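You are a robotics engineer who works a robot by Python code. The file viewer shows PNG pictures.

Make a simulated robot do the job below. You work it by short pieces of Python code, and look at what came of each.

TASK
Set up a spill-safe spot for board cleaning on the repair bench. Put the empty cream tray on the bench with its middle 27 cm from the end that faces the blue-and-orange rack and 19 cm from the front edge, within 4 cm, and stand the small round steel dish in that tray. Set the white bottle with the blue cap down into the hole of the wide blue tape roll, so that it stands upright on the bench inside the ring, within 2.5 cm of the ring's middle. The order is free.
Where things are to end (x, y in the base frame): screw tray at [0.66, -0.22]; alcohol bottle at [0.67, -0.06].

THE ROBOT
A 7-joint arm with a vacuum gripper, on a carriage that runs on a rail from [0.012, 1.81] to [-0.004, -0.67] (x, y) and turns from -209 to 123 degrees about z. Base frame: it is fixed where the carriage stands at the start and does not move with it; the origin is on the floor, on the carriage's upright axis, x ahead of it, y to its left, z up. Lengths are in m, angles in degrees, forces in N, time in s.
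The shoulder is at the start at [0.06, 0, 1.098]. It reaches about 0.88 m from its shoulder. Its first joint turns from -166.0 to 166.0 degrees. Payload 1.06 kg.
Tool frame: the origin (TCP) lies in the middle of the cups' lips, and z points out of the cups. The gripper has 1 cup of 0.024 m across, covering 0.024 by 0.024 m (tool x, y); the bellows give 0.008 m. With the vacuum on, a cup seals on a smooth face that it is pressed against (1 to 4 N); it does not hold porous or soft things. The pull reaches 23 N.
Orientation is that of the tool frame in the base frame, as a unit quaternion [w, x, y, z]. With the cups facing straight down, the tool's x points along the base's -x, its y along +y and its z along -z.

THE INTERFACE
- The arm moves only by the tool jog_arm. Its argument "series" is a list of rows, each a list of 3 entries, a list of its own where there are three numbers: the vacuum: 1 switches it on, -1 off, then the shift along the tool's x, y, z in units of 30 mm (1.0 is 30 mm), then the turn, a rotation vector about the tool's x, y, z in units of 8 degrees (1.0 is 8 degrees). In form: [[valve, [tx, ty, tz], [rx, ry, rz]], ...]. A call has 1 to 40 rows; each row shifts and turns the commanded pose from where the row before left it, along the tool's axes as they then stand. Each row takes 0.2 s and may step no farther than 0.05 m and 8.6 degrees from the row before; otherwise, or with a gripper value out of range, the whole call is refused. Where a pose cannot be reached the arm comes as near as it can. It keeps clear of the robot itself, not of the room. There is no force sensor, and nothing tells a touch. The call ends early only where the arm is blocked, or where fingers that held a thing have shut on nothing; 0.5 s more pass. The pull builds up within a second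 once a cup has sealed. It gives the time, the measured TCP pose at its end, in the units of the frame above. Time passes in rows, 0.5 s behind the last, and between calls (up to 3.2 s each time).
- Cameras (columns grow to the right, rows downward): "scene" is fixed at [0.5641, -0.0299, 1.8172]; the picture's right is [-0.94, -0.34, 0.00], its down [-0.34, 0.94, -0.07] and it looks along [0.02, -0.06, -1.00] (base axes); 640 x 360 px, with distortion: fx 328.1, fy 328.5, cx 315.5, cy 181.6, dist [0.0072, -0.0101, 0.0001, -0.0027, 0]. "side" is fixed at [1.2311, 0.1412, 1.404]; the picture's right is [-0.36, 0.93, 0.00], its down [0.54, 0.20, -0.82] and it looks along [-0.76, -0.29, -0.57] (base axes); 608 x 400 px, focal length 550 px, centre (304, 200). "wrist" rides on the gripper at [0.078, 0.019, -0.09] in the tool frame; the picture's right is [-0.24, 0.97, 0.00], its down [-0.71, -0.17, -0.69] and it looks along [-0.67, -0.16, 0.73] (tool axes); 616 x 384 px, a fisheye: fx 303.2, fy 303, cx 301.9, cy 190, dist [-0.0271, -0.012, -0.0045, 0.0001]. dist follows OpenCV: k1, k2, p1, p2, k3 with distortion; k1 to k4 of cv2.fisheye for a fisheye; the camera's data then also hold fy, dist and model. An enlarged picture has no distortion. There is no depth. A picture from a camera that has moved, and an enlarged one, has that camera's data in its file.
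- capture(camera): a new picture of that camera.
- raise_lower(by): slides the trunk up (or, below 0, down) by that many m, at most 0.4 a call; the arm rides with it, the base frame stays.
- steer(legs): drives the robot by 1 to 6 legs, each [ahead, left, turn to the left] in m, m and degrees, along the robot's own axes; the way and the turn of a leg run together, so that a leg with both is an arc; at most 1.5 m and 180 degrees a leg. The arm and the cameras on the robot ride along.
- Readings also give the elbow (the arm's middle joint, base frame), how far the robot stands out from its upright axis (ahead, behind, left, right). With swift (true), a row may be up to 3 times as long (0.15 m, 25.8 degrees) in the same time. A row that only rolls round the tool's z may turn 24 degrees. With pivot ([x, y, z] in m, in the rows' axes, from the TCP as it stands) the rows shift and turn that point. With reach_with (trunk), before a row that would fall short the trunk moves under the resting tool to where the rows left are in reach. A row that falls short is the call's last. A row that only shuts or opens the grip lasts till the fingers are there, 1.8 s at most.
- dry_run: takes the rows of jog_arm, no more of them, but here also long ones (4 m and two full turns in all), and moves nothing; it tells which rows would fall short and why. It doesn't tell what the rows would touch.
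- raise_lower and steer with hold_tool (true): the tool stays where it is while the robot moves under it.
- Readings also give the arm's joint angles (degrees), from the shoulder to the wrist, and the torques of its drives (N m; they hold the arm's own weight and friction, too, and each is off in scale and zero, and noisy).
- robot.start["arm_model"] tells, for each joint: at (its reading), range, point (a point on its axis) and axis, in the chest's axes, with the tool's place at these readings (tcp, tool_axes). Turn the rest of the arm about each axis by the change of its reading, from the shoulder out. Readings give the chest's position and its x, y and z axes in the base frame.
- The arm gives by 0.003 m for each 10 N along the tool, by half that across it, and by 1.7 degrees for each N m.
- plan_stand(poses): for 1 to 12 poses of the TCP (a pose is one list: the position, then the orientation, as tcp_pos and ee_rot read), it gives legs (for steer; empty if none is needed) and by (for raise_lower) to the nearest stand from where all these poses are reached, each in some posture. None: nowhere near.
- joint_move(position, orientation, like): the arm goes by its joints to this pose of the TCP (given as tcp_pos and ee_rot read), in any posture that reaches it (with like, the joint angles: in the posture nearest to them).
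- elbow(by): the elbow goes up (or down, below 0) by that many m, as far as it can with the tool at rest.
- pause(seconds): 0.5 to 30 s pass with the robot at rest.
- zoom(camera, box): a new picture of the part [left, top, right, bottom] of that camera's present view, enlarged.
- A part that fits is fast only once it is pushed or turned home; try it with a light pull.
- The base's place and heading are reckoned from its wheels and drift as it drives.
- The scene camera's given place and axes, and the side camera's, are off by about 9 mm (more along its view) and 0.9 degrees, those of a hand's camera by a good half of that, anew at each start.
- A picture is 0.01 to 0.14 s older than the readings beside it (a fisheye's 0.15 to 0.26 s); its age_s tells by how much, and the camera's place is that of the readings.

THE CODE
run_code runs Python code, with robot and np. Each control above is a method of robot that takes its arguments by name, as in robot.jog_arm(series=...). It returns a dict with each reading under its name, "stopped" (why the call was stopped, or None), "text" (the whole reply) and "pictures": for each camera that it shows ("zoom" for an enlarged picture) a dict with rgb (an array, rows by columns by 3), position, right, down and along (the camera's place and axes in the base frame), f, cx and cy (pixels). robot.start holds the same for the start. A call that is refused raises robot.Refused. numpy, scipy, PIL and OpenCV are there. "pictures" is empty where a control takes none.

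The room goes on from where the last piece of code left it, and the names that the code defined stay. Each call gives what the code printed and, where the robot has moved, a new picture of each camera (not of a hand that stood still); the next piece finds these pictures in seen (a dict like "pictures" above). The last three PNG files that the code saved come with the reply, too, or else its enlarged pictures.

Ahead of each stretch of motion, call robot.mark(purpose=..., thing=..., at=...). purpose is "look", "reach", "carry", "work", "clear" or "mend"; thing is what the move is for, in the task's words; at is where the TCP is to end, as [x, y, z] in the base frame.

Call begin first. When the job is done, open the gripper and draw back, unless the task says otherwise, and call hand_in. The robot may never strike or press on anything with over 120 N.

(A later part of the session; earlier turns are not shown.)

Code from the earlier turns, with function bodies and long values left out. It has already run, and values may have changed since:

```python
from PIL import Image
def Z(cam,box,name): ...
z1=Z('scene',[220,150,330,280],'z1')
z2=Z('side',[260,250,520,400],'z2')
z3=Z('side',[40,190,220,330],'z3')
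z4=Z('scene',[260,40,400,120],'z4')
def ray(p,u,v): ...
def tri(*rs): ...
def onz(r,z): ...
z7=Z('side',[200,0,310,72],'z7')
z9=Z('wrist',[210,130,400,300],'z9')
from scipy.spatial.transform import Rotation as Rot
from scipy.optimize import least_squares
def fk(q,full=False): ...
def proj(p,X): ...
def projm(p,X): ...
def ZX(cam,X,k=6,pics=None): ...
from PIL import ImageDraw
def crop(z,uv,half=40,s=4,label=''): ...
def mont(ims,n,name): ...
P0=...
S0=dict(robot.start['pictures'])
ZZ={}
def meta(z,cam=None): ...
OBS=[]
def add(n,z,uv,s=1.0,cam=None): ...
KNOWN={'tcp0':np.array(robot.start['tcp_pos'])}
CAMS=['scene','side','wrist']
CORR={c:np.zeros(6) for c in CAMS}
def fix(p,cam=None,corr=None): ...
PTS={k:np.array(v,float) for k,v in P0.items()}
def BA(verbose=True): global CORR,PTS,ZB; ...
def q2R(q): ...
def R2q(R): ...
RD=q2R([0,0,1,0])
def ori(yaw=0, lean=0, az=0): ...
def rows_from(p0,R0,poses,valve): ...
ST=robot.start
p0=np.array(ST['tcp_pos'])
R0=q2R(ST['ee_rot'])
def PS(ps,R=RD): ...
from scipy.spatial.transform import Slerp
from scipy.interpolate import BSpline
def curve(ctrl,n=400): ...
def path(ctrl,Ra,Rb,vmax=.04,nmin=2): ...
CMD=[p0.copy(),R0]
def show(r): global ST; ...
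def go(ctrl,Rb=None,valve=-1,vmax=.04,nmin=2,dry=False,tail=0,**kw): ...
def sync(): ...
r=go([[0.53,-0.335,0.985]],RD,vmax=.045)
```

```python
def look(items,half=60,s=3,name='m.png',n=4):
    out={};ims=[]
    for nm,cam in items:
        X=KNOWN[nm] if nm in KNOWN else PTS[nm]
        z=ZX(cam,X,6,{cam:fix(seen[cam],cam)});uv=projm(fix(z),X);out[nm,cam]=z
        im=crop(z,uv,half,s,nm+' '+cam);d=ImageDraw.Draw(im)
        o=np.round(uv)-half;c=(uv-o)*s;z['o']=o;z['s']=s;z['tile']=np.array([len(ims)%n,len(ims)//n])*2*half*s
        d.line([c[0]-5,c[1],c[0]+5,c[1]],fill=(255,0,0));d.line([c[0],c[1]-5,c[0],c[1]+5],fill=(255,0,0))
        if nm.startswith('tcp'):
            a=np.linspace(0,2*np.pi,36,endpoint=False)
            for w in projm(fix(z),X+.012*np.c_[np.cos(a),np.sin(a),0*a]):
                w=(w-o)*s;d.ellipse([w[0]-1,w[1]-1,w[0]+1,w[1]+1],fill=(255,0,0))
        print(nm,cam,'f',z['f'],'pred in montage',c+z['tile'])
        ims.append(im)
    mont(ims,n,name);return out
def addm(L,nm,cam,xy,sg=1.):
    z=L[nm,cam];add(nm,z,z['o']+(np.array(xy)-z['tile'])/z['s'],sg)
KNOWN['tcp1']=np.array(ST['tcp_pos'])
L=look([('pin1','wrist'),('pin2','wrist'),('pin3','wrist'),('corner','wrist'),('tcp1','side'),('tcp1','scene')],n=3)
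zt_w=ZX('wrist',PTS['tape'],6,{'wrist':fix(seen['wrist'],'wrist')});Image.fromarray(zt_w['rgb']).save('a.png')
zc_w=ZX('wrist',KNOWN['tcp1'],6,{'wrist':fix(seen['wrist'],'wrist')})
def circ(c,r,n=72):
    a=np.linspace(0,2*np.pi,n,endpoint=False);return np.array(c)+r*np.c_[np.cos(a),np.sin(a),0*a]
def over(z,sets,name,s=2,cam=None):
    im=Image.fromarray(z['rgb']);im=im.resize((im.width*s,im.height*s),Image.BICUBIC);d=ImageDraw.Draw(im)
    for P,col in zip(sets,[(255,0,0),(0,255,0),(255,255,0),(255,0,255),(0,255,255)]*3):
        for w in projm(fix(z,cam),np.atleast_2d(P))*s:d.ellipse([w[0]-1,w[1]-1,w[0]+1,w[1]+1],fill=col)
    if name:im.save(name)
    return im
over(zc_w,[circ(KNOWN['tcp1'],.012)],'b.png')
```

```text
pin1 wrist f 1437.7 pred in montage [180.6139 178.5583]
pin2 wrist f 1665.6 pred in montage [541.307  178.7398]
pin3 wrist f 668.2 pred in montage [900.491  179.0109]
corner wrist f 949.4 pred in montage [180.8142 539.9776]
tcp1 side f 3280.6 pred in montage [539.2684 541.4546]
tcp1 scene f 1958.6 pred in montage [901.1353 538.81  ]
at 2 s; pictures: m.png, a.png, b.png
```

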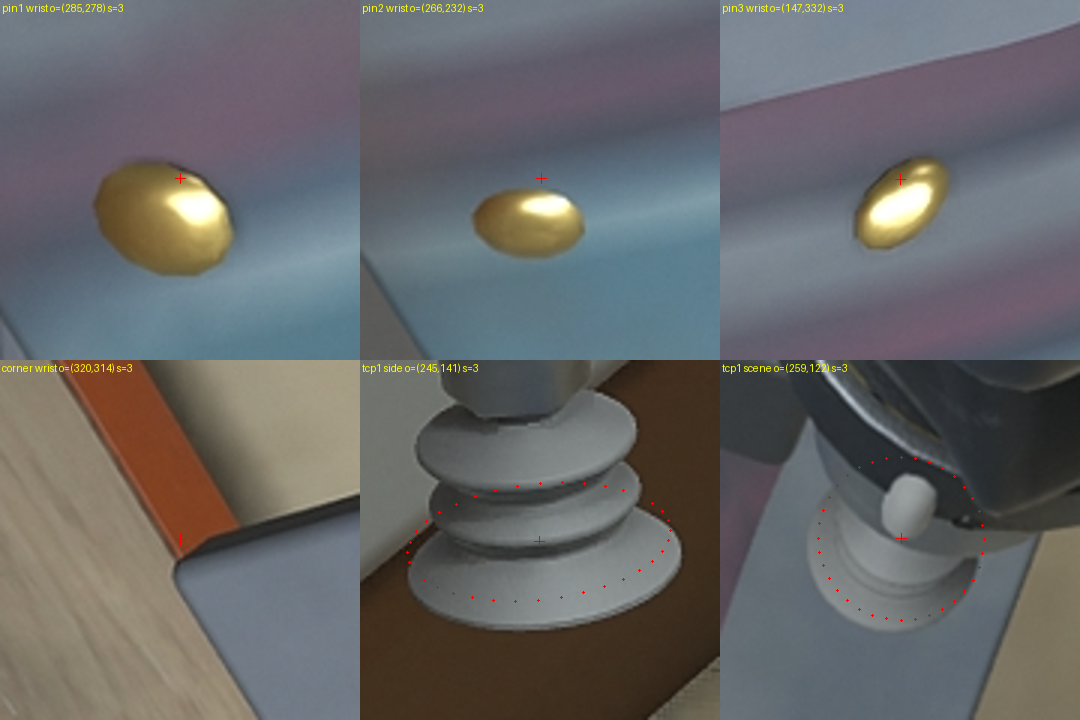

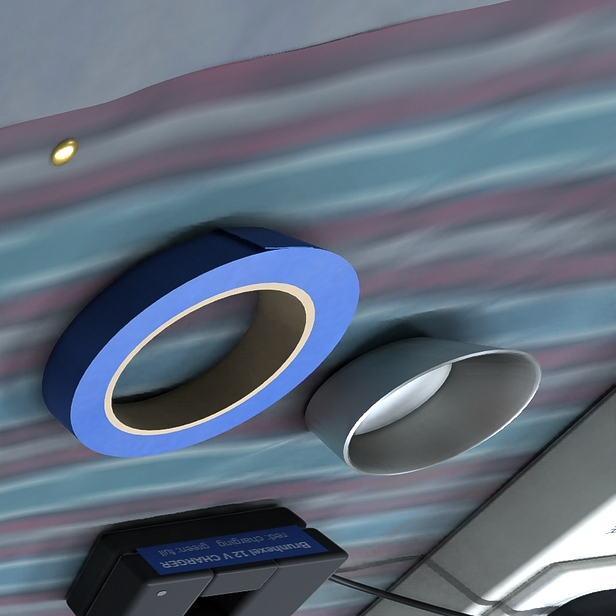

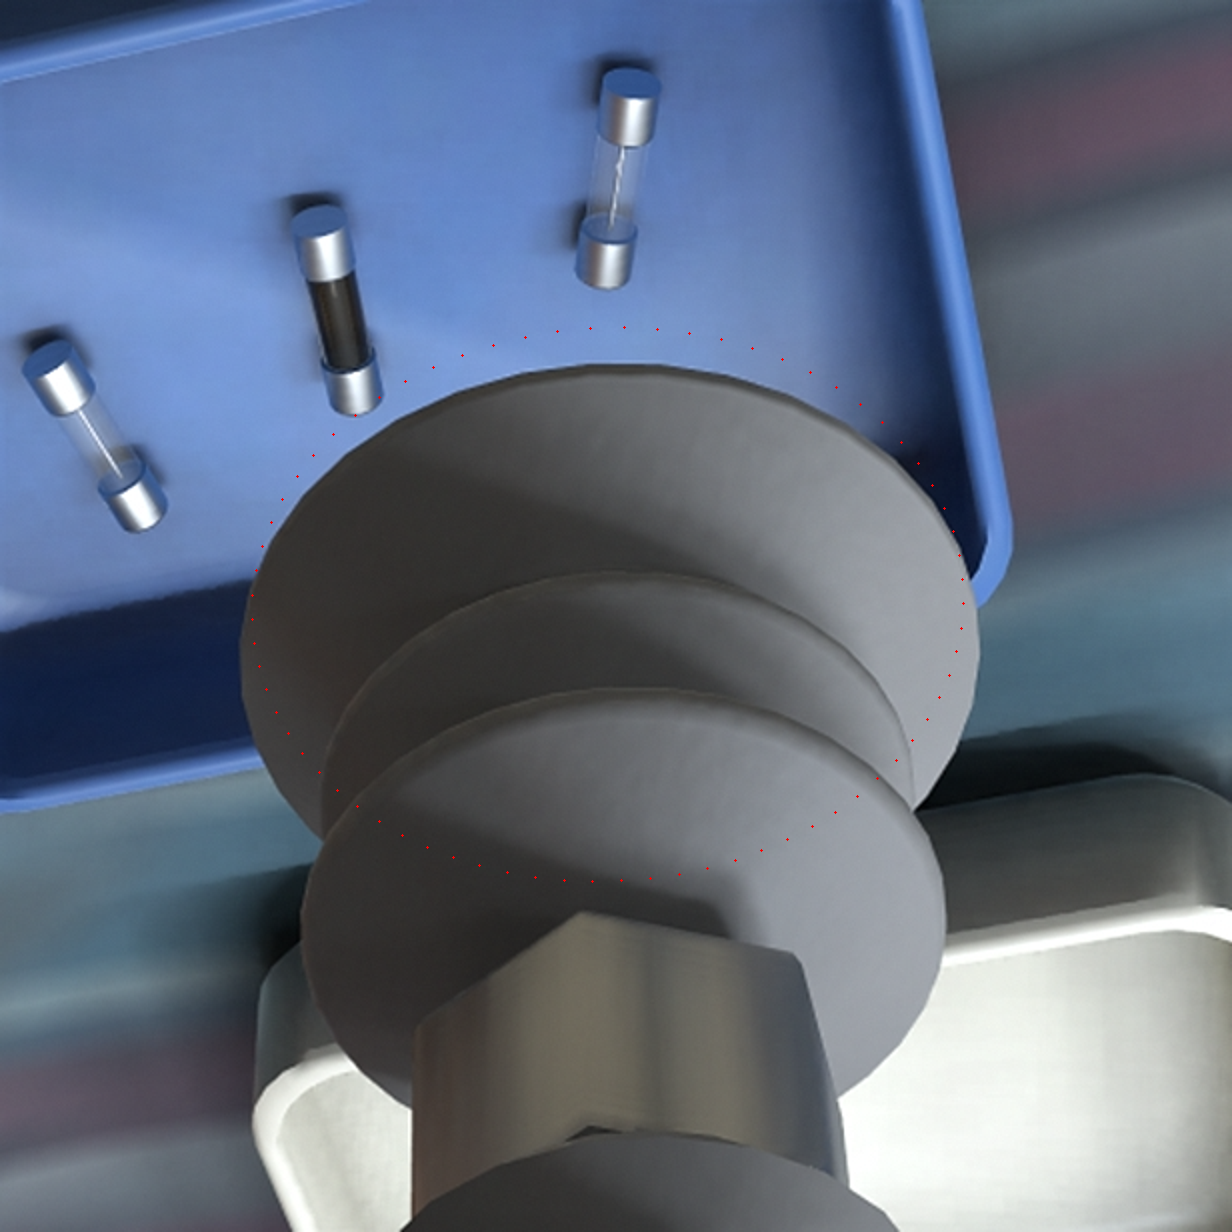

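```python
print(seen['wrist']['position']-ST['tcp_pos'],S0['wrist']['position']-robot.start['tcp_pos'])
OBS[:]=[o for o in OBS if not(o[0]=='tcp0' and o[1]['cam']=='wrist')]
for o in OBS:
    if o[1]['cam']=='wrist':o[1]['pose']='tcp0'
POSE='tcp1';PSIG={'tcp0':[.0007]*3,'tcp1':[.0007]*3};POFF={}
def add(n,z,uv,s=1.0,cam=None):
    m=meta(z,cam)
    if m['cam']=='wrist':m['pose']=POSE
    OBS.append((n,m,np.array(uv,float),s))
add('tcp1',zc_w,projm(fix(zc_w),KNOWN['tcp1'])+np.array([1.5,24]),3)
addm(L,'pin1','wrist',(164,218.5),1.5);addm(L,'pin2','wrist',(529,223),1.5);addm(L,'pin3','wrist',(901,203),1.);addm(L,'corner','wrist',(169,567),2)
addm(L,'tcp1','side',(545,565),1.5);addm(L,'tcp1','scene',(893,546),1.)
def fix(p,cam=None,corr=None,poff=None):
    cam=cam or p['cam'];c=(corr or CORR)[cam]
    B=np.stack([p['right'],p['down'],p['along']],1)
    B2=B@Rot.from_rotvec(c[3:]).as_matrix();pos=p['position']+B@c[:3]
    if cam=='wrist':
        k=p.get('pose',POSE);o=(POFF if poff is None else poff).get(k)
        if o is not None:
            Rm=Rot.from_rotvec(o[3:]).as_matrix();B2=Rm@B2;pos=KNOWN[k]+o[:3]+Rm@(pos-KNOWN[k])
    q=dict(p);q['position']=pos;q['right'],q['down'],q['along']=B2.T
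    return q
RSIG={}
def BA(verbose=True):
    global CORR,PTS,ZB
    names=sorted({o[0] for o in OBS if o[0] not in KNOWN});ks=sorted(PSIG);nn=18+3*len(names)
    x0=np.concatenate([CORR[c] for c in CAMS]+[PTS[n] for n in names]+[POFF.get(k,np.zeros(6)) for k in ks]+[[ZB]])
    def un(x):return {c:x[6*i:6*i+6] for i,c in enumerate(CAMS)},{n:x[18+3*i:21+3*i] for i,n in enumerate(names)},{k:x[nn+6*i:nn+6*i+6] for i,k in enumerate(ks)},x[-1]
    def res(x):
        C,P,O,zb=un(x);r=[]
        for n,p,uv,s in OBS:
            X=KNOWN[n]+O[n][:3] if n in KNOWN else P[n]
            r+=list((projm(fix(p,corr=C,poff=O),X)-uv)/s)
        for c in CAMS:
            k=.58 if c=='wrist' else 1
            r+=list(C[c][:3]/(np.array([.005,.005,.008])*k))+list(C[c][3:]/np.radians(.55*k))
        for k in ks:r+=list(O[k][:3]/np.array(PSIG[k]))+list(O[k][3:]/np.radians(RSIG.get(k,[.1,.1,.1])))
        for n in names:
            if n.startswith('pin'):r.append((P[n][2]-zb-.001)/.0004)
            if n.startswith('corner'):r.append((P[n][2]-zb)/.001)
        return np.array(r)
    s=least_squares(res,x0,x_scale=.001)
    C,P,O,ZB=un(s.x);CORR=C;PTS.update(P);POFF.update(O)
    sd=np.sqrt(np.diag(np.linalg.inv(s.jac.T@s.jac)))
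    print('cost',2*s.cost,'zb',ZB,sd[-1])
    for c in CAMS:print(c,C[c][:3],np.degrees(C[c][3:]))
    for k in ks:print(k,O[k][:3],np.degrees(O[k][3:]))
    for i,n in enumerate(names):print(n,P[n],sd[18+3*i:21+3*i])
    for i,o in enumerate(OBS):
        if np.abs(s.fun[2*i:2*i+2]).max()>1.8:print('  res',o[0],o[1]['cam'],o[1].get('pose'),s.fun[2*i:2*i+2])
BA()
T,e=tri(ray(fix(z4,'scene'),166,192),ray(fix(z3,'side'),263,265));print('tray rim',T,e)
def rrect(c,a,b,r,yaw=0,n=10):
    P=[]
    for k,(sx,sy) in enumerate([(1,1),(-1,1),(-1,-1),(1,-1)]):
        t=np.linspace(k*np.pi/2,(k+1)*np.pi/2,5)
        P+=list(np.c_[sx*(a-r)+r*np.cos(t),sy*(b-r)+r*np.sin(t)])
    Q=[]
    for i in range(len(P)):
        p,q=P[i],P[(i+1)%len(P)];m=max(1,int(np.linalg.norm(q-p)/.004))
        Q+=[p+(q-p)*j/m for j in range(m)]
    Q=np.array(Q);return np.array(c)+Rot.from_euler('z',yaw,degrees=True).apply(np.c_[Q,0*Q[:,0]])
over(z4,[rrect(T,.04,.054,.012),rrect([T[0],T[1],ZB],.038,.052,.012)],'a.png',cam='scene')
over(z3,[rrect(T,.04,.054,.012),rrect([T[0],T[1],ZB],.038,.052,.012)],'b.png',cam='side')
```

```text
[-0.0769  0.0185  0.0898] [-0.078   0.0187  0.0887]
cost 22.356091187849483 zb 0.7970153811432611 0.001116373682593813
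scene [ 0.0024  0.0037 -0.005 ] [-0.1538 -0.0108 -0.7215]
side [-0.0016 -0.0024  0.0003] [0.3893 0.1723 0.8224]
wrist [-0.0043  0.0027  0.0001] [0.0073 0.0352 0.3913]
tcp0 [ 0.0003 -0.0002  0.0009] [ 0.0022 -0.0955 -0.0409]
tcp1 [-0.0002  0.0002 -0.001 ] [0.0353 0.0943 0.0224]
cap [0.6591 0.168  0.9145] [0.0019 0.0021 0.0013]
corner [ 0.4985 -0.4952  0.7957] [0.001  0.0011 0.0011]
dish [0.7258 0.0656 0.8311] [0.0019 0.0019 0.0015]
pin1 [ 0.5966 -0.4813  0.7981] [0.0011 0.0011 0.0011]
pin2 [ 0.7771 -0.482   0.7982] [0.0016 0.0014 0.0012]
pin3 [ 0.5628 -0.1333  0.798 ] [0.0011 0.0011 0.0011]
pin4 [0.5642 0.1674 0.798 ] [0.0019 0.0022 0.0012]
screw [0.6744 0.2091 0.8406] [0.0021 0.0023 0.0016]
tape [ 0.6702 -0.0556  0.8229] [0.0016 0.0015 0.0018]
tray rim [ 0.7474 -0.3548  0.8216] [0.00041077318411148145, 0.00041077318411116074]
at 2 s; pictures: a.png, b.png
```

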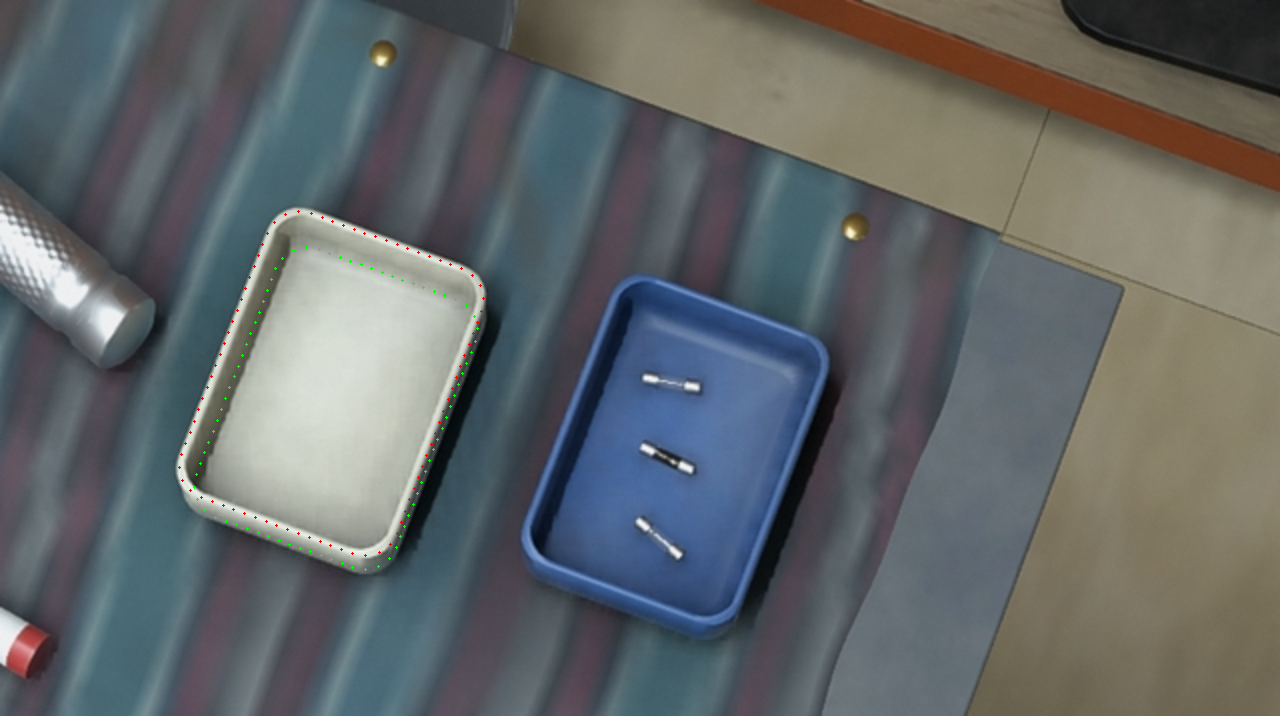

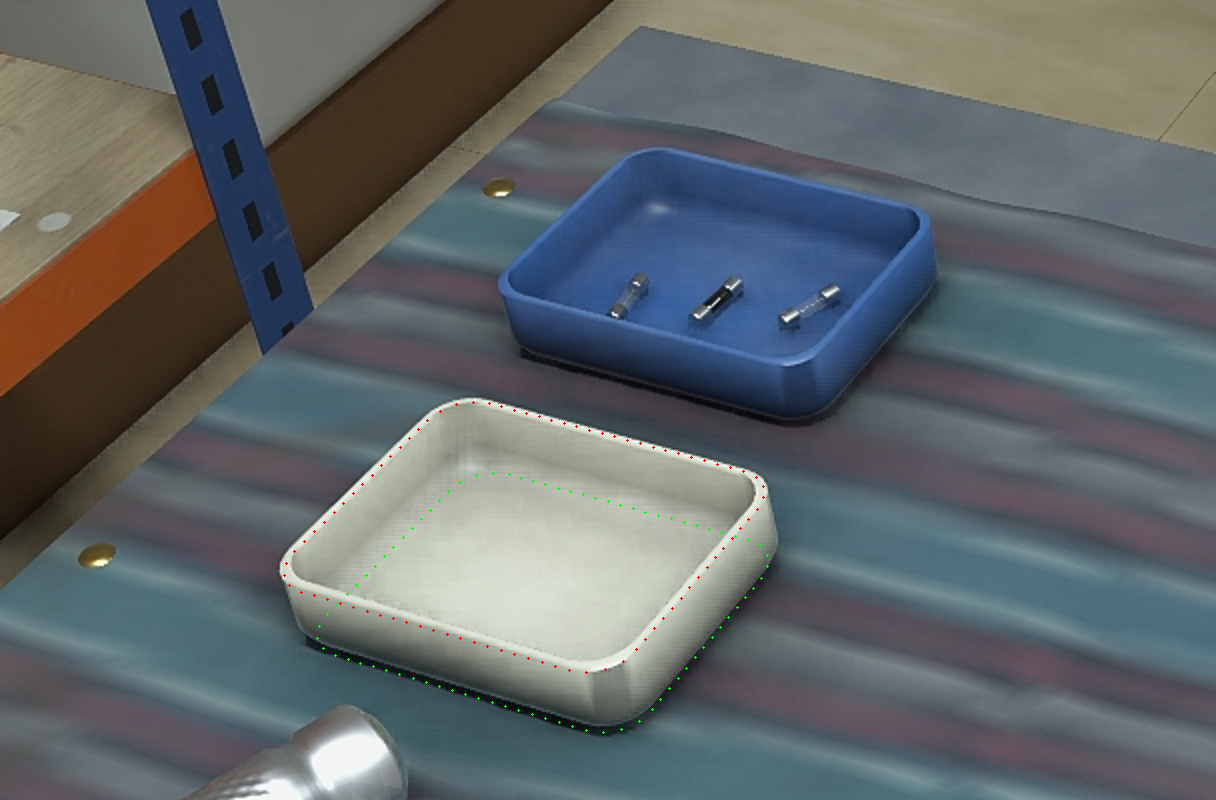

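```python
TRAY0=T.copy()
robot.mark(purpose='reach',thing='cream tray',at=[0.737,-0.355,0.796])
r=robot.steer(legs=[[-0.002,-0.315,0]],hold_tool=True);show(r)
r=robot.raise_lower(by=-0.085);show(r);sync()
print(r['text'])
go([[0.66,-0.349,0.90],[0.737,-0.355,0.885],[0.737,-0.355,0.835]],ori(0,2),dry=True)
```

```text
stopped None
time 9.1
tcp_pos [0.5305, -0.3355, 0.9865]
ee_rot [0.0, 0.001, 1.0, 0.0]
joint angles [-11.1, 27.5, -16.6, 103.0, 9.8, 50.9, -10.0]
joint torques [-0.04, -17.43, -0.78, -6.42, 0.0, 0.11, -0.02]
robot x, y, heading [-0.0019, -0.3128, -0.1]
chest position [-0.002, -0.3169, 1.0974]
stopped None
time 10.6
tcp_pos [0.5305, -0.3354, 0.9022]
ee_rot [0.0, 0.001, 1.0, 0.0]
joint angles [-11.1, 27.5, -16.7, 102.9, 9.8, 51.0, -9.9]
joint torques [0.42, -17.67, -0.68, -5.87, 0.04, -0.1, -0.02]
robot x, y, heading [-0.0019, -0.3127, -0.1]
chest position [-0.0015, -0.3166, 1.0128]
time: 10.6
tcp_pos: [0.5305, -0.3354, 0.9022]
ee_rot: [0.0, 0.001, 1.0, 0.0]
joint angles: [-11.1, 27.5, -16.7, 102.9, 9.8, 51.0, -9.9]
joint torques: [0.42, -17.67, -0.68, -5.87, 0.04, -0.1, -0.02]
elbow: [0.2404, -0.2895, 1.2862]
trunk travel left (down, up): [-0.42, 0.17]
robot x, y, heading: [-0.0019, -0.3127, -0.1]
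stands out: [0.583, 0.223, 2.337, 0.565]
chest position: [-0.0015, -0.3166, 1.0128]
chest axes: [[1.0, -0.0007, -0.0001], [0.0007, 1.0, 0.0], [0.0001, 0.0, 1.0]]
DRY 10 every row is in reach
at 11 s; pictures: scene, wrist, side
```

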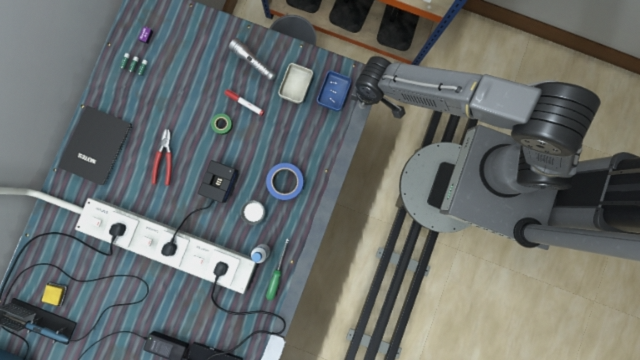

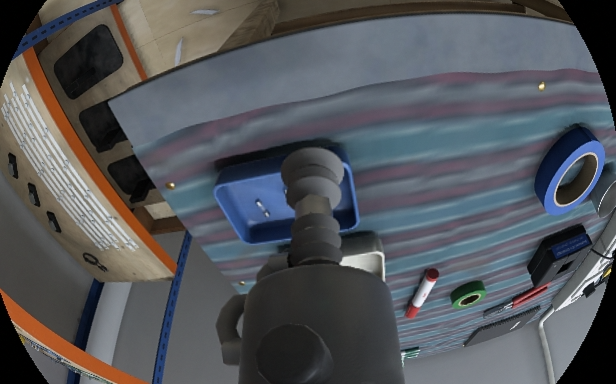

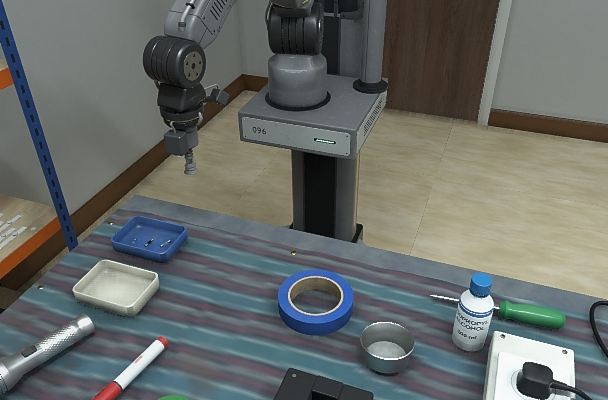

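```python
def newpose(k,sig=(.003,.004,.0007)):
    global POSE
    POSE=k;KNOWN[k]=np.array(ST['tcp_pos']);PSIG[k]=list(sig);RSIG[k]=[.1,.1,.25]
newpose('tcp2')
L=look([('pin1','wrist'),('pin2','wrist'),('pin3','wrist'),('corner','wrist'),('tcp2','side'),('tcp2','scene')],n=3)
```

```text
pin1 wrist f 1403.5 pred in montage [179.6201 179.7814]
pin2 wrist f 1485.0 pred in montage [539.3893 179.9433]
pin3 wrist f 317.5 pred in montage [898.8124 179.3121]
corner wrist f 823.2 pred in montage [181.4998 539.7189]
tcp2 side f 3280.6 pred in montage [539.501  541.2223]
tcp2 scene f 1958.2 pred in montage [901.2917 538.7706]
at 11 s; pictures: m.png
```

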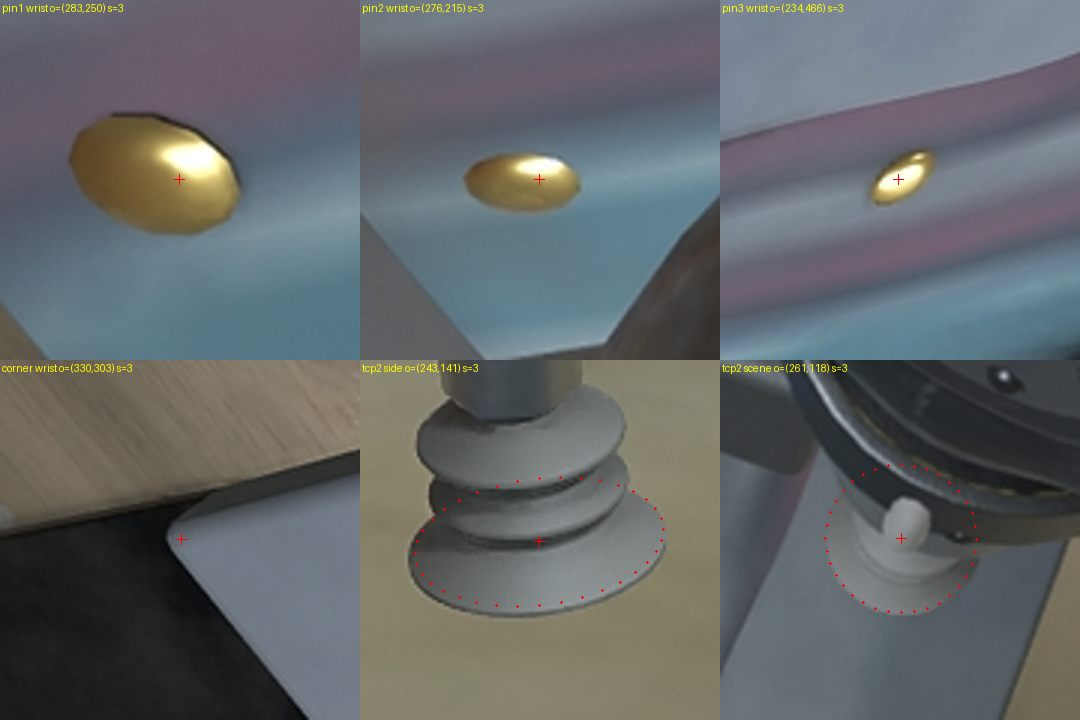

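```python
addm(L,'pin1','wrist',(155,174.5),1.5);addm(L,'pin2','wrist',(522.5,182),1.5);addm(L,'pin3','wrist',(902.5,178),.7);addm(L,'corner','wrist',(158,525),2)
addm(L,'tcp2','side',(537,546),1.5);addm(L,'tcp2','scene',(900.5,539),1.)
BA()
Rg=ori(0,2)
def run(ps,valves,dry=False):
    rows=rows_from(CMD[0],CMD[1],ps,valves)
    t=robot.dry_run(series=rows)['text']
    if dry or 'every row is in reach' not in t:
        print('DRY',len(rows),t);return None
    r=robot.jog_arm(series=rows);show(r)
    CMD[0]=np.array(ps[-1][0],float);CMD[1]=ps[-1][1]
    print('cmd',CMD[0],'err',np.array(r['tcp_pos'])-CMD[0],np.degrees((q2R(r['ee_rot'])*CMD[1].inv()).as_rotvec()))
    return r
def flow(ctrl,Rb=None,vmax=.04,v0=.012,v1=.003,acc=.012,dec=.5,rfrac=(0,.8)):
    # smooth path from the commanded pose; speeds up, then slows softly onto the goal
    Ra=CMD[1];Rb=Ra if Rb is None else Rb
    P=curve([CMD[0]]+list(ctrl));s=np.r_[0,np.cumsum(np.linalg.norm(np.diff(P,axis=0),axis=1))];Ln=s[-1]
    u=[];d=0;v=v0
    while d<Ln-1e-6:
        st=min(v,vmax,max(v1,(Ln-d)*dec));d=min(Ln,d+st);u.append(d);v=min(v*2,v+acc)
    sl=Slerp([0,1],Rot.concatenate([Ra,Rb]))
    return [(np.array([np.interp(a,s,P[:,j]) for j in range(3)]),sl(np.clip((a/Ln-rfrac[0])/(rfrac[1]-rfrac[0]),0,1))) for a in u]
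G=np.array([0.737,-0.355,0.796])
ps=flow([[0.66,-0.349,0.90],[G[0],G[1],0.875],[G[0],G[1],0.83],G],Rg,dec=.35)
v=[1 if p[0][2]<0.815 else -1 for p in ps]
print(np.array([p[0] for p in ps]))
r=run(ps+[ps[-1]]*2,v+[1,1]);print(r['text'])
za=ZX('side',G,4,{'side':fix(seen['side'],'side')});over(za,[circ(ST['tcp_pos'],.0124)],'a.png')
```

```text
cost 27.004662509113103 zb 0.7972987499455739 0.0008597103123491618
scene [ 0.0028  0.0032 -0.0041] [-0.1676 -0.0433 -0.7023]
side [-0.0021 -0.0025  0.001 ] [0.3854 0.197  0.8307]
wrist [-0.0043  0.0027  0.0008] [-0.0186  0.0706  0.408 ]
tcp0 [ 0.0003 -0.0002  0.001 ] [-0.0043 -0.1109 -0.0476]
tcp1 [-0.0002  0.0002 -0.0008] [0.0214 0.1255 0.0069]
tcp2 [ 0.0007  0.0002 -0.0003] [ 0.0238 -0.0202  0.1477]
cap [0.6593 0.1675 0.9147] [0.0019 0.002  0.0012]
corner [ 0.4987 -0.4948  0.796 ] [0.001  0.001  0.0009]
dish [0.726  0.0652 0.8314] [0.0018 0.0018 0.0013]
pin1 [ 0.5966 -0.481   0.7984] [0.0011 0.001  0.0009]
pin2 [ 0.777  -0.4817  0.7984] [0.0015 0.0014 0.0009]
pin3 [ 0.5631 -0.1335  0.7983] [0.0011 0.0011 0.0009]
pin4 [0.5645 0.1669 0.7982] [0.0018 0.0021 0.0009]
screw [0.6746 0.2086 0.8409] [0.0021 0.0022 0.0015]
tape [ 0.6703 -0.0558  0.8233] [0.0015 0.0014 0.0016]
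[[ 0.5424 -0.3367  0.902 ]
 [ 0.5663 -0.3391  0.9013]
 [ 0.6021 -0.3428  0.8998]
 [ 0.6418 -0.3468  0.897 ]
 [ 0.6812 -0.3505  0.8918]
 [ 0.7187 -0.3536  0.8787]
 [ 0.7369 -0.355   0.8546]
 [ 0.737  -0.355   0.8341]
 [ 0.737  -0.355   0.8207]
 [ 0.737  -0.355   0.8121]
 [ 0.737  -0.355   0.8065]
 [ 0.737  -0.355   0.8028]
 [ 0.737  -0.355   0.7998]
 [ 0.737  -0.355   0.7968]
 [ 0.737  -0.355   0.796 ]]
stopped None
time 14.1
tcp_pos [0.7379, -0.3555, 0.8013]
ee_rot [0.018, 0.001, 1.0, -0.001]
joint angles [-0.1, 75.8, -12.7, 30.6, 12.9, 72.3, -6.6]
joint torques [-0.34, 2.8, 0.44, 6.51, 0.02, 0.12, 0.0]
robot x, y, heading [-0.0019, -0.3127, -0.1]
chest position [-0.0032, -0.3159, 1.0125]
cmd [ 0.737 -0.355  0.796] err [ 0.0009 -0.0005  0.0053] [-0.1126 -0.0624 -0.1166]
time: 14.1
tcp_pos: [0.7379, -0.3555, 0.8013]
ee_rot: [0.018, 0.001, 1.0, -0.001]
joint angles: [-0.1, 75.8, -12.7, 30.6, 12.9, 72.3, -6.6]
joint torques: [-0.34, 2.8, 0.44, 6.51, 0.02, 0.12, 0.0]
elbow: [0.3872, -0.3262, 1.0592]
joints allow a turn about the tool's z of: [180.0, -170.0]
trunk travel left (down, up): [-0.42, 0.17]
robot x, y, heading: [-0.0019, -0.3127, -0.1]
stands out: [0.779, 0.223, 2.337, 0.565]
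chest position: [-0.0032, -0.3159, 1.0125]
chest axes: [[1.0, -0.0007, 0.0009], [0.0007, 1.0, 0.0], [-0.0009, 0.0, 1.0]]
at 14 s; pictures: scene, wrist, side, a.png
```

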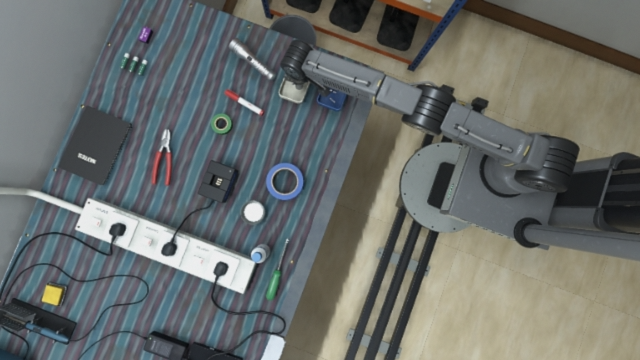

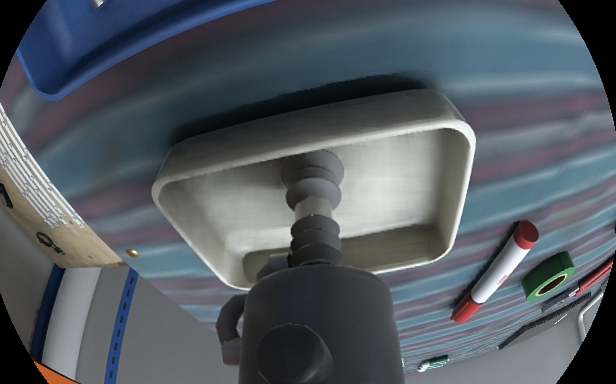

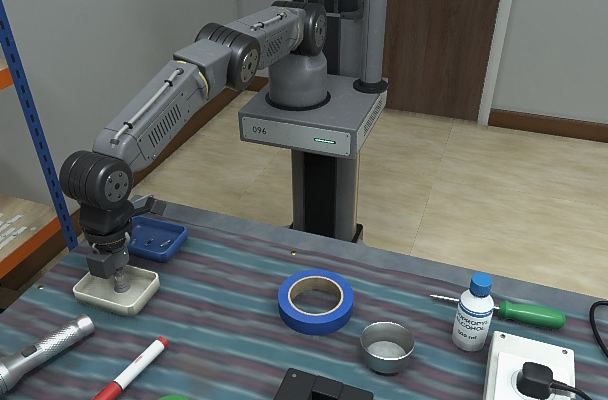

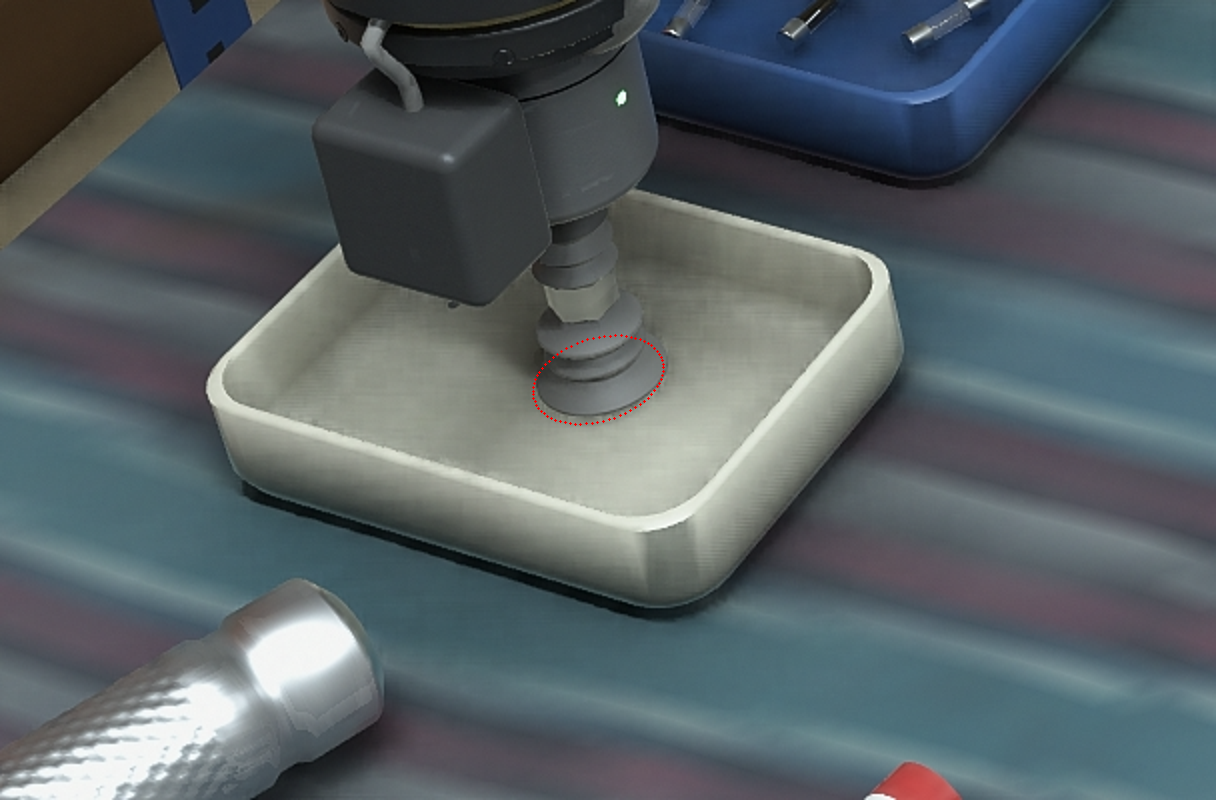

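```python
PT=np.array([0.667,-0.224,0.804])
robot.mark(purpose='carry',thing='cream tray',at=[float(a) for a in PT])
ps=flow([[0.737,-0.355,0.825],[0.735,-0.35,0.858],[PT[0]+.002,PT[1]-.005,0.858],[PT[0],PT[1],0.825],PT],vmax=.025,v0=.006,acc=.007,dec=.35,v1=.002)
r=run(ps,1)
za=ZX('side',PT,4,{'side':fix(seen['side'],'side')})
Tn=TRAY0+(PT-G)*[1,1,0]
over(za,[circ(ST['tcp_pos'],.0124),rrect(Tn,.04,.054,.012),rrect([Tn[0],Tn[1],ZB],.038,.052,.012)],'a.png')
```

```text
stopped None
time 17.9
tcp_pos [0.6673, -0.224, 0.804]
ee_rot [0.017, 0.0, 1.0, 0.001]
joint angles [-16.2, 57.9, -13.5, 66.3, 13.5, 55.4, 1.6]
joint torques [0.15, -8.02, 0.12, 1.09, 0.01, 0.2, -0.02]
robot x, y, heading [-0.0019, -0.3127, -0.1]
chest position [-0.0022, -0.3154, 1.0126]
cmd [ 0.667 -0.224  0.804] err [0.0003 0.     0.    ] [0.1146 0.0521 0.002 ]
at 18 s; pictures: scene, wrist, side, a.png
```

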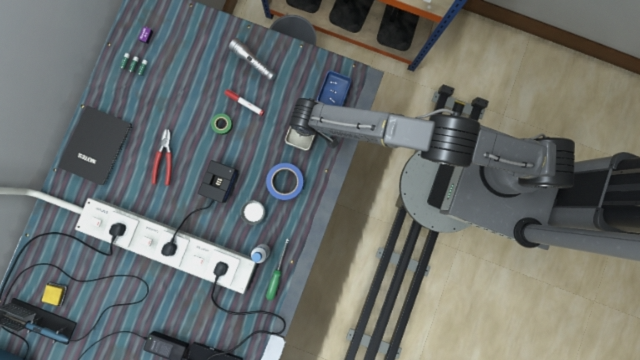

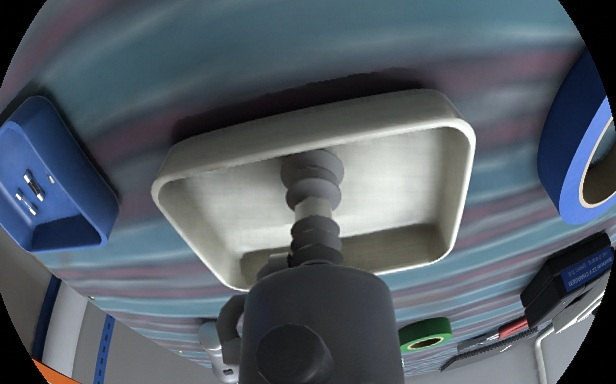

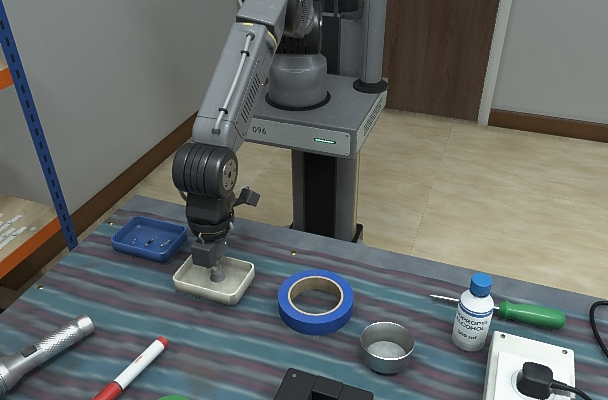

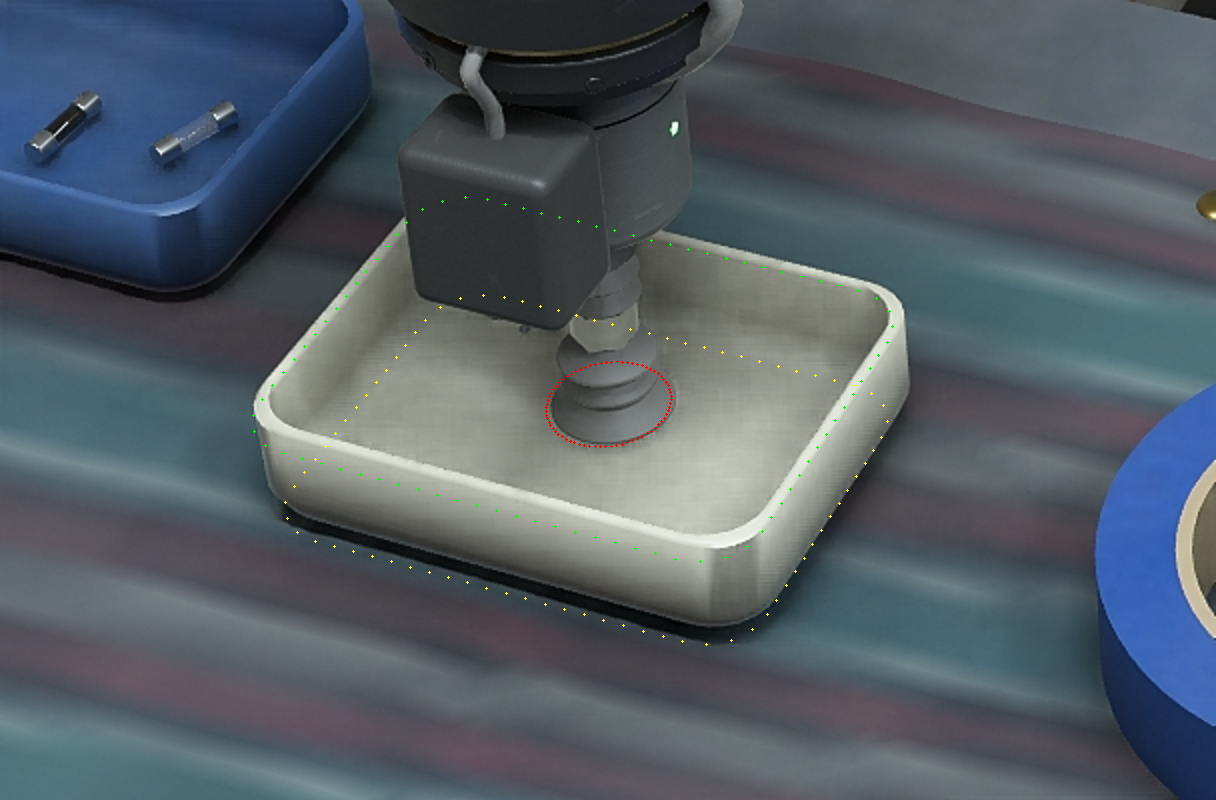

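```python
robot.mark(purpose='clear',thing='cream tray',at=[0.71,-0.224,0.885])
ps=[(CMD[0].copy(),CMD[1])]*3+flow([[PT[0],PT[1],0.83],[PT[0]+.003,PT[1],0.87],[0.71,-0.224,0.885]],RD,vmax=.03,v0=.004,acc=.01,dec=.6,v1=.008,rfrac=(.2,1))
r=run(ps,-1)
```

```text
stopped None
time 21.2
tcp_pos [0.711, -0.2245, 0.8841]
ee_rot [0.003, 0.001, 1.0, -0.001]
joint angles [-13.0, 63.4, -13.7, 41.3, 12.4, 76.1, 3.9]
joint torques [-0.18, -28.0, -0.93, -6.91, 0.01, -0.04, -0.04]
robot x, y, heading [-0.0019, -0.3127, -0.1]
chest position [-0.0021, -0.3154, 1.0126]
cmd [ 0.71  -0.224  0.885] err [ 0.001  -0.0005 -0.0009] [-0.1146 -0.3438 -0.1146]
at 21 s; pictures: scene, wrist, side
```

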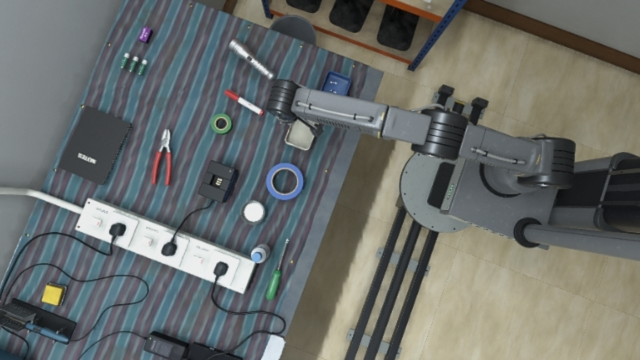

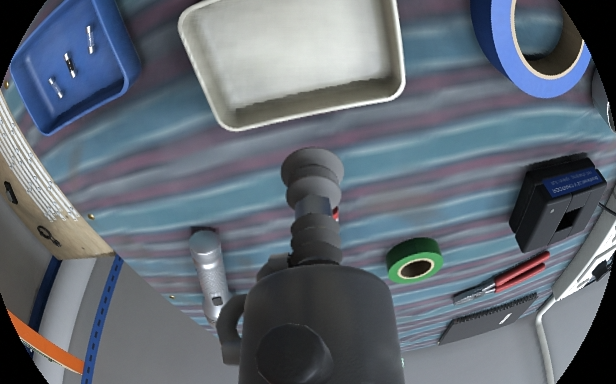

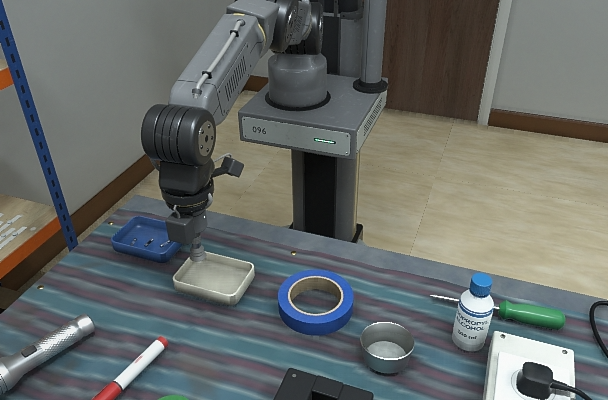

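```python
W3=dict(seen['wrist'])
print('fuse',tri(ray(fix(z4,'scene'),334,229.5),ray(fix(z3,'side'),358,150)))
print('fuse',tri(ray(fix(z4,'scene'),335.7,191.3),ray(fix(z3,'side'),313.5,148.5)))
print('fuse',tri(ray(fix(z4,'scene'),329.7,269),ray(fix(z3,'side'),405,153.5)))
robot.mark(purpose='reach',thing='small round steel dish',at=[0.726,0.065,0.80])
r=robot.steer(legs=[[0.002,0.287,0]]);show(r);sync()
newpose('tcp3')
L=look([('tcp3','side'),('tcp3','scene'),('screw','wrist')],n=3)
zt1=ZX('scene',Tn,6,{'scene':fix(seen['scene'],'scene')});zt2=ZX('side',Tn,5,{'side':fix(seen['side'],'side')})
over(zt1,[rrect(Tn,.04,.054,.012)],'a.png');over(zt2,[rrect(Tn,.04,.054,.012)],'b.png')
```

```text
fuse (array([ 0.6297, -0.3757,  0.8058]), [0.00018517212492972552, 0.0001851721249298282])
fuse (array([ 0.638 , -0.4018,  0.8063]), [0.0001433594048165742, 0.00014335940481643273])
fuse (array([ 0.6226, -0.3478,  0.8054]), [0.00024424812704290107, 0.00024424812704285933])
stopped None
time 23.4
tcp_pos [0.7128, 0.0602, 0.8846]
ee_rot [-0.001, 0.001, 1.0, -0.002]
joint angles [-12.9, 63.8, -13.6, 40.3, 12.4, 76.9, 3.9]
joint torques [-0.22, -27.3, -0.94, -7.13, -0.02, 0.04, 0.0]
robot x, y, heading [-0.001, -0.0322, -0.1]
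chest position [-0.0004, -0.0308, 1.0134]
tcp3 side f 3275.4 pred in montage [179.8337 179.8205]
tcp3 scene f 1964.1 pred in montage [540.7921 178.9865]
Traceback (most recent call last):
  File "code16", line 9, in <module>
    L=look([('tcp3','side'),('tcp3','scene'),('screw','wrist')],n=3)
  File "code9", line 6, in look
    z=ZX(cam,X,6,{cam:fix(seen[cam],cam)});uv=projm(fix(z),X);out[nm,cam]=z
  File "code5", line 23, in ZX
    r=robot.zoom(camera=cam,box=[int(round(u-w)),int(round(v-h)),int(round(u+w)),int(round(v+h))])
Refused: 696 is not a number from 0 to 616
at 23 s; pictures: scene, wrist, side, 095_zoom.png, 096_zoom.png
```

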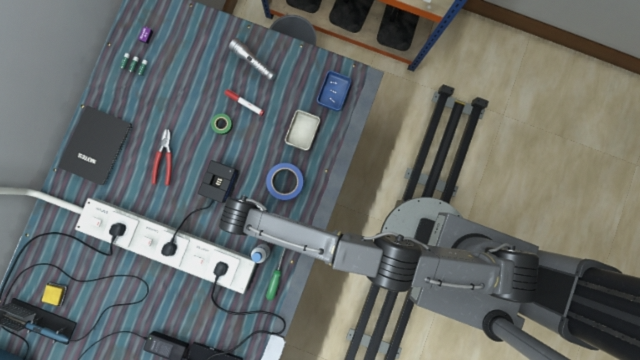

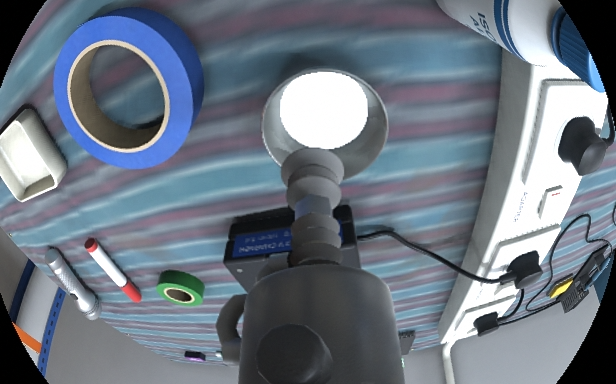

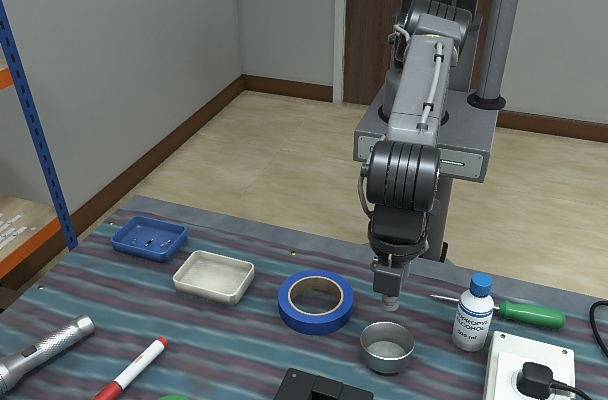

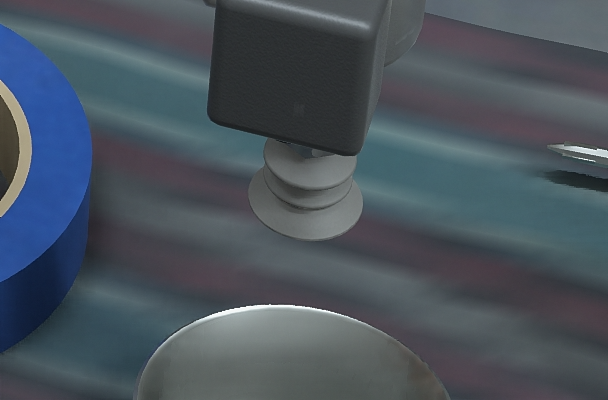

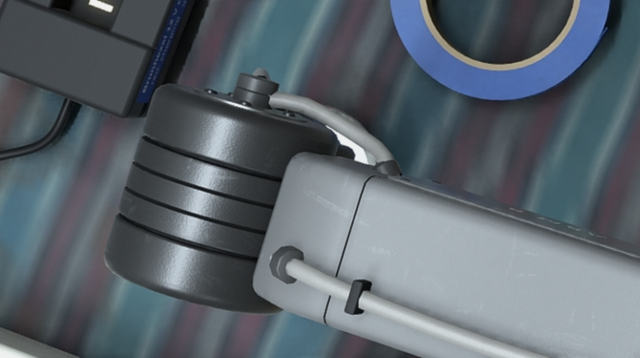

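```python
def FS(cam):return {cam:fix(seen[cam],cam)}
zd_w=ZX('wrist',PTS['dish']-[0,0,.01],4,FS('wrist'));zd_w['pose']='tcp3'
zd_s=ZX('side',PTS['dish']-[0,0,.01],6,FS('side'));zd_c=ZZ['dish','scene']
D=PTS['dish']
sets=[circ(D,.0367),circ([D[0],D[1],0.801],.0285)]
ims=[over(z,sets,None,s=2) for z in (zd_w,zd_s,zd_c)]
for im,n in zip(ims,'abc'):im.save(n+'.png')
```

```text
at 23 s; pictures: a.png, b.png, c.png
```

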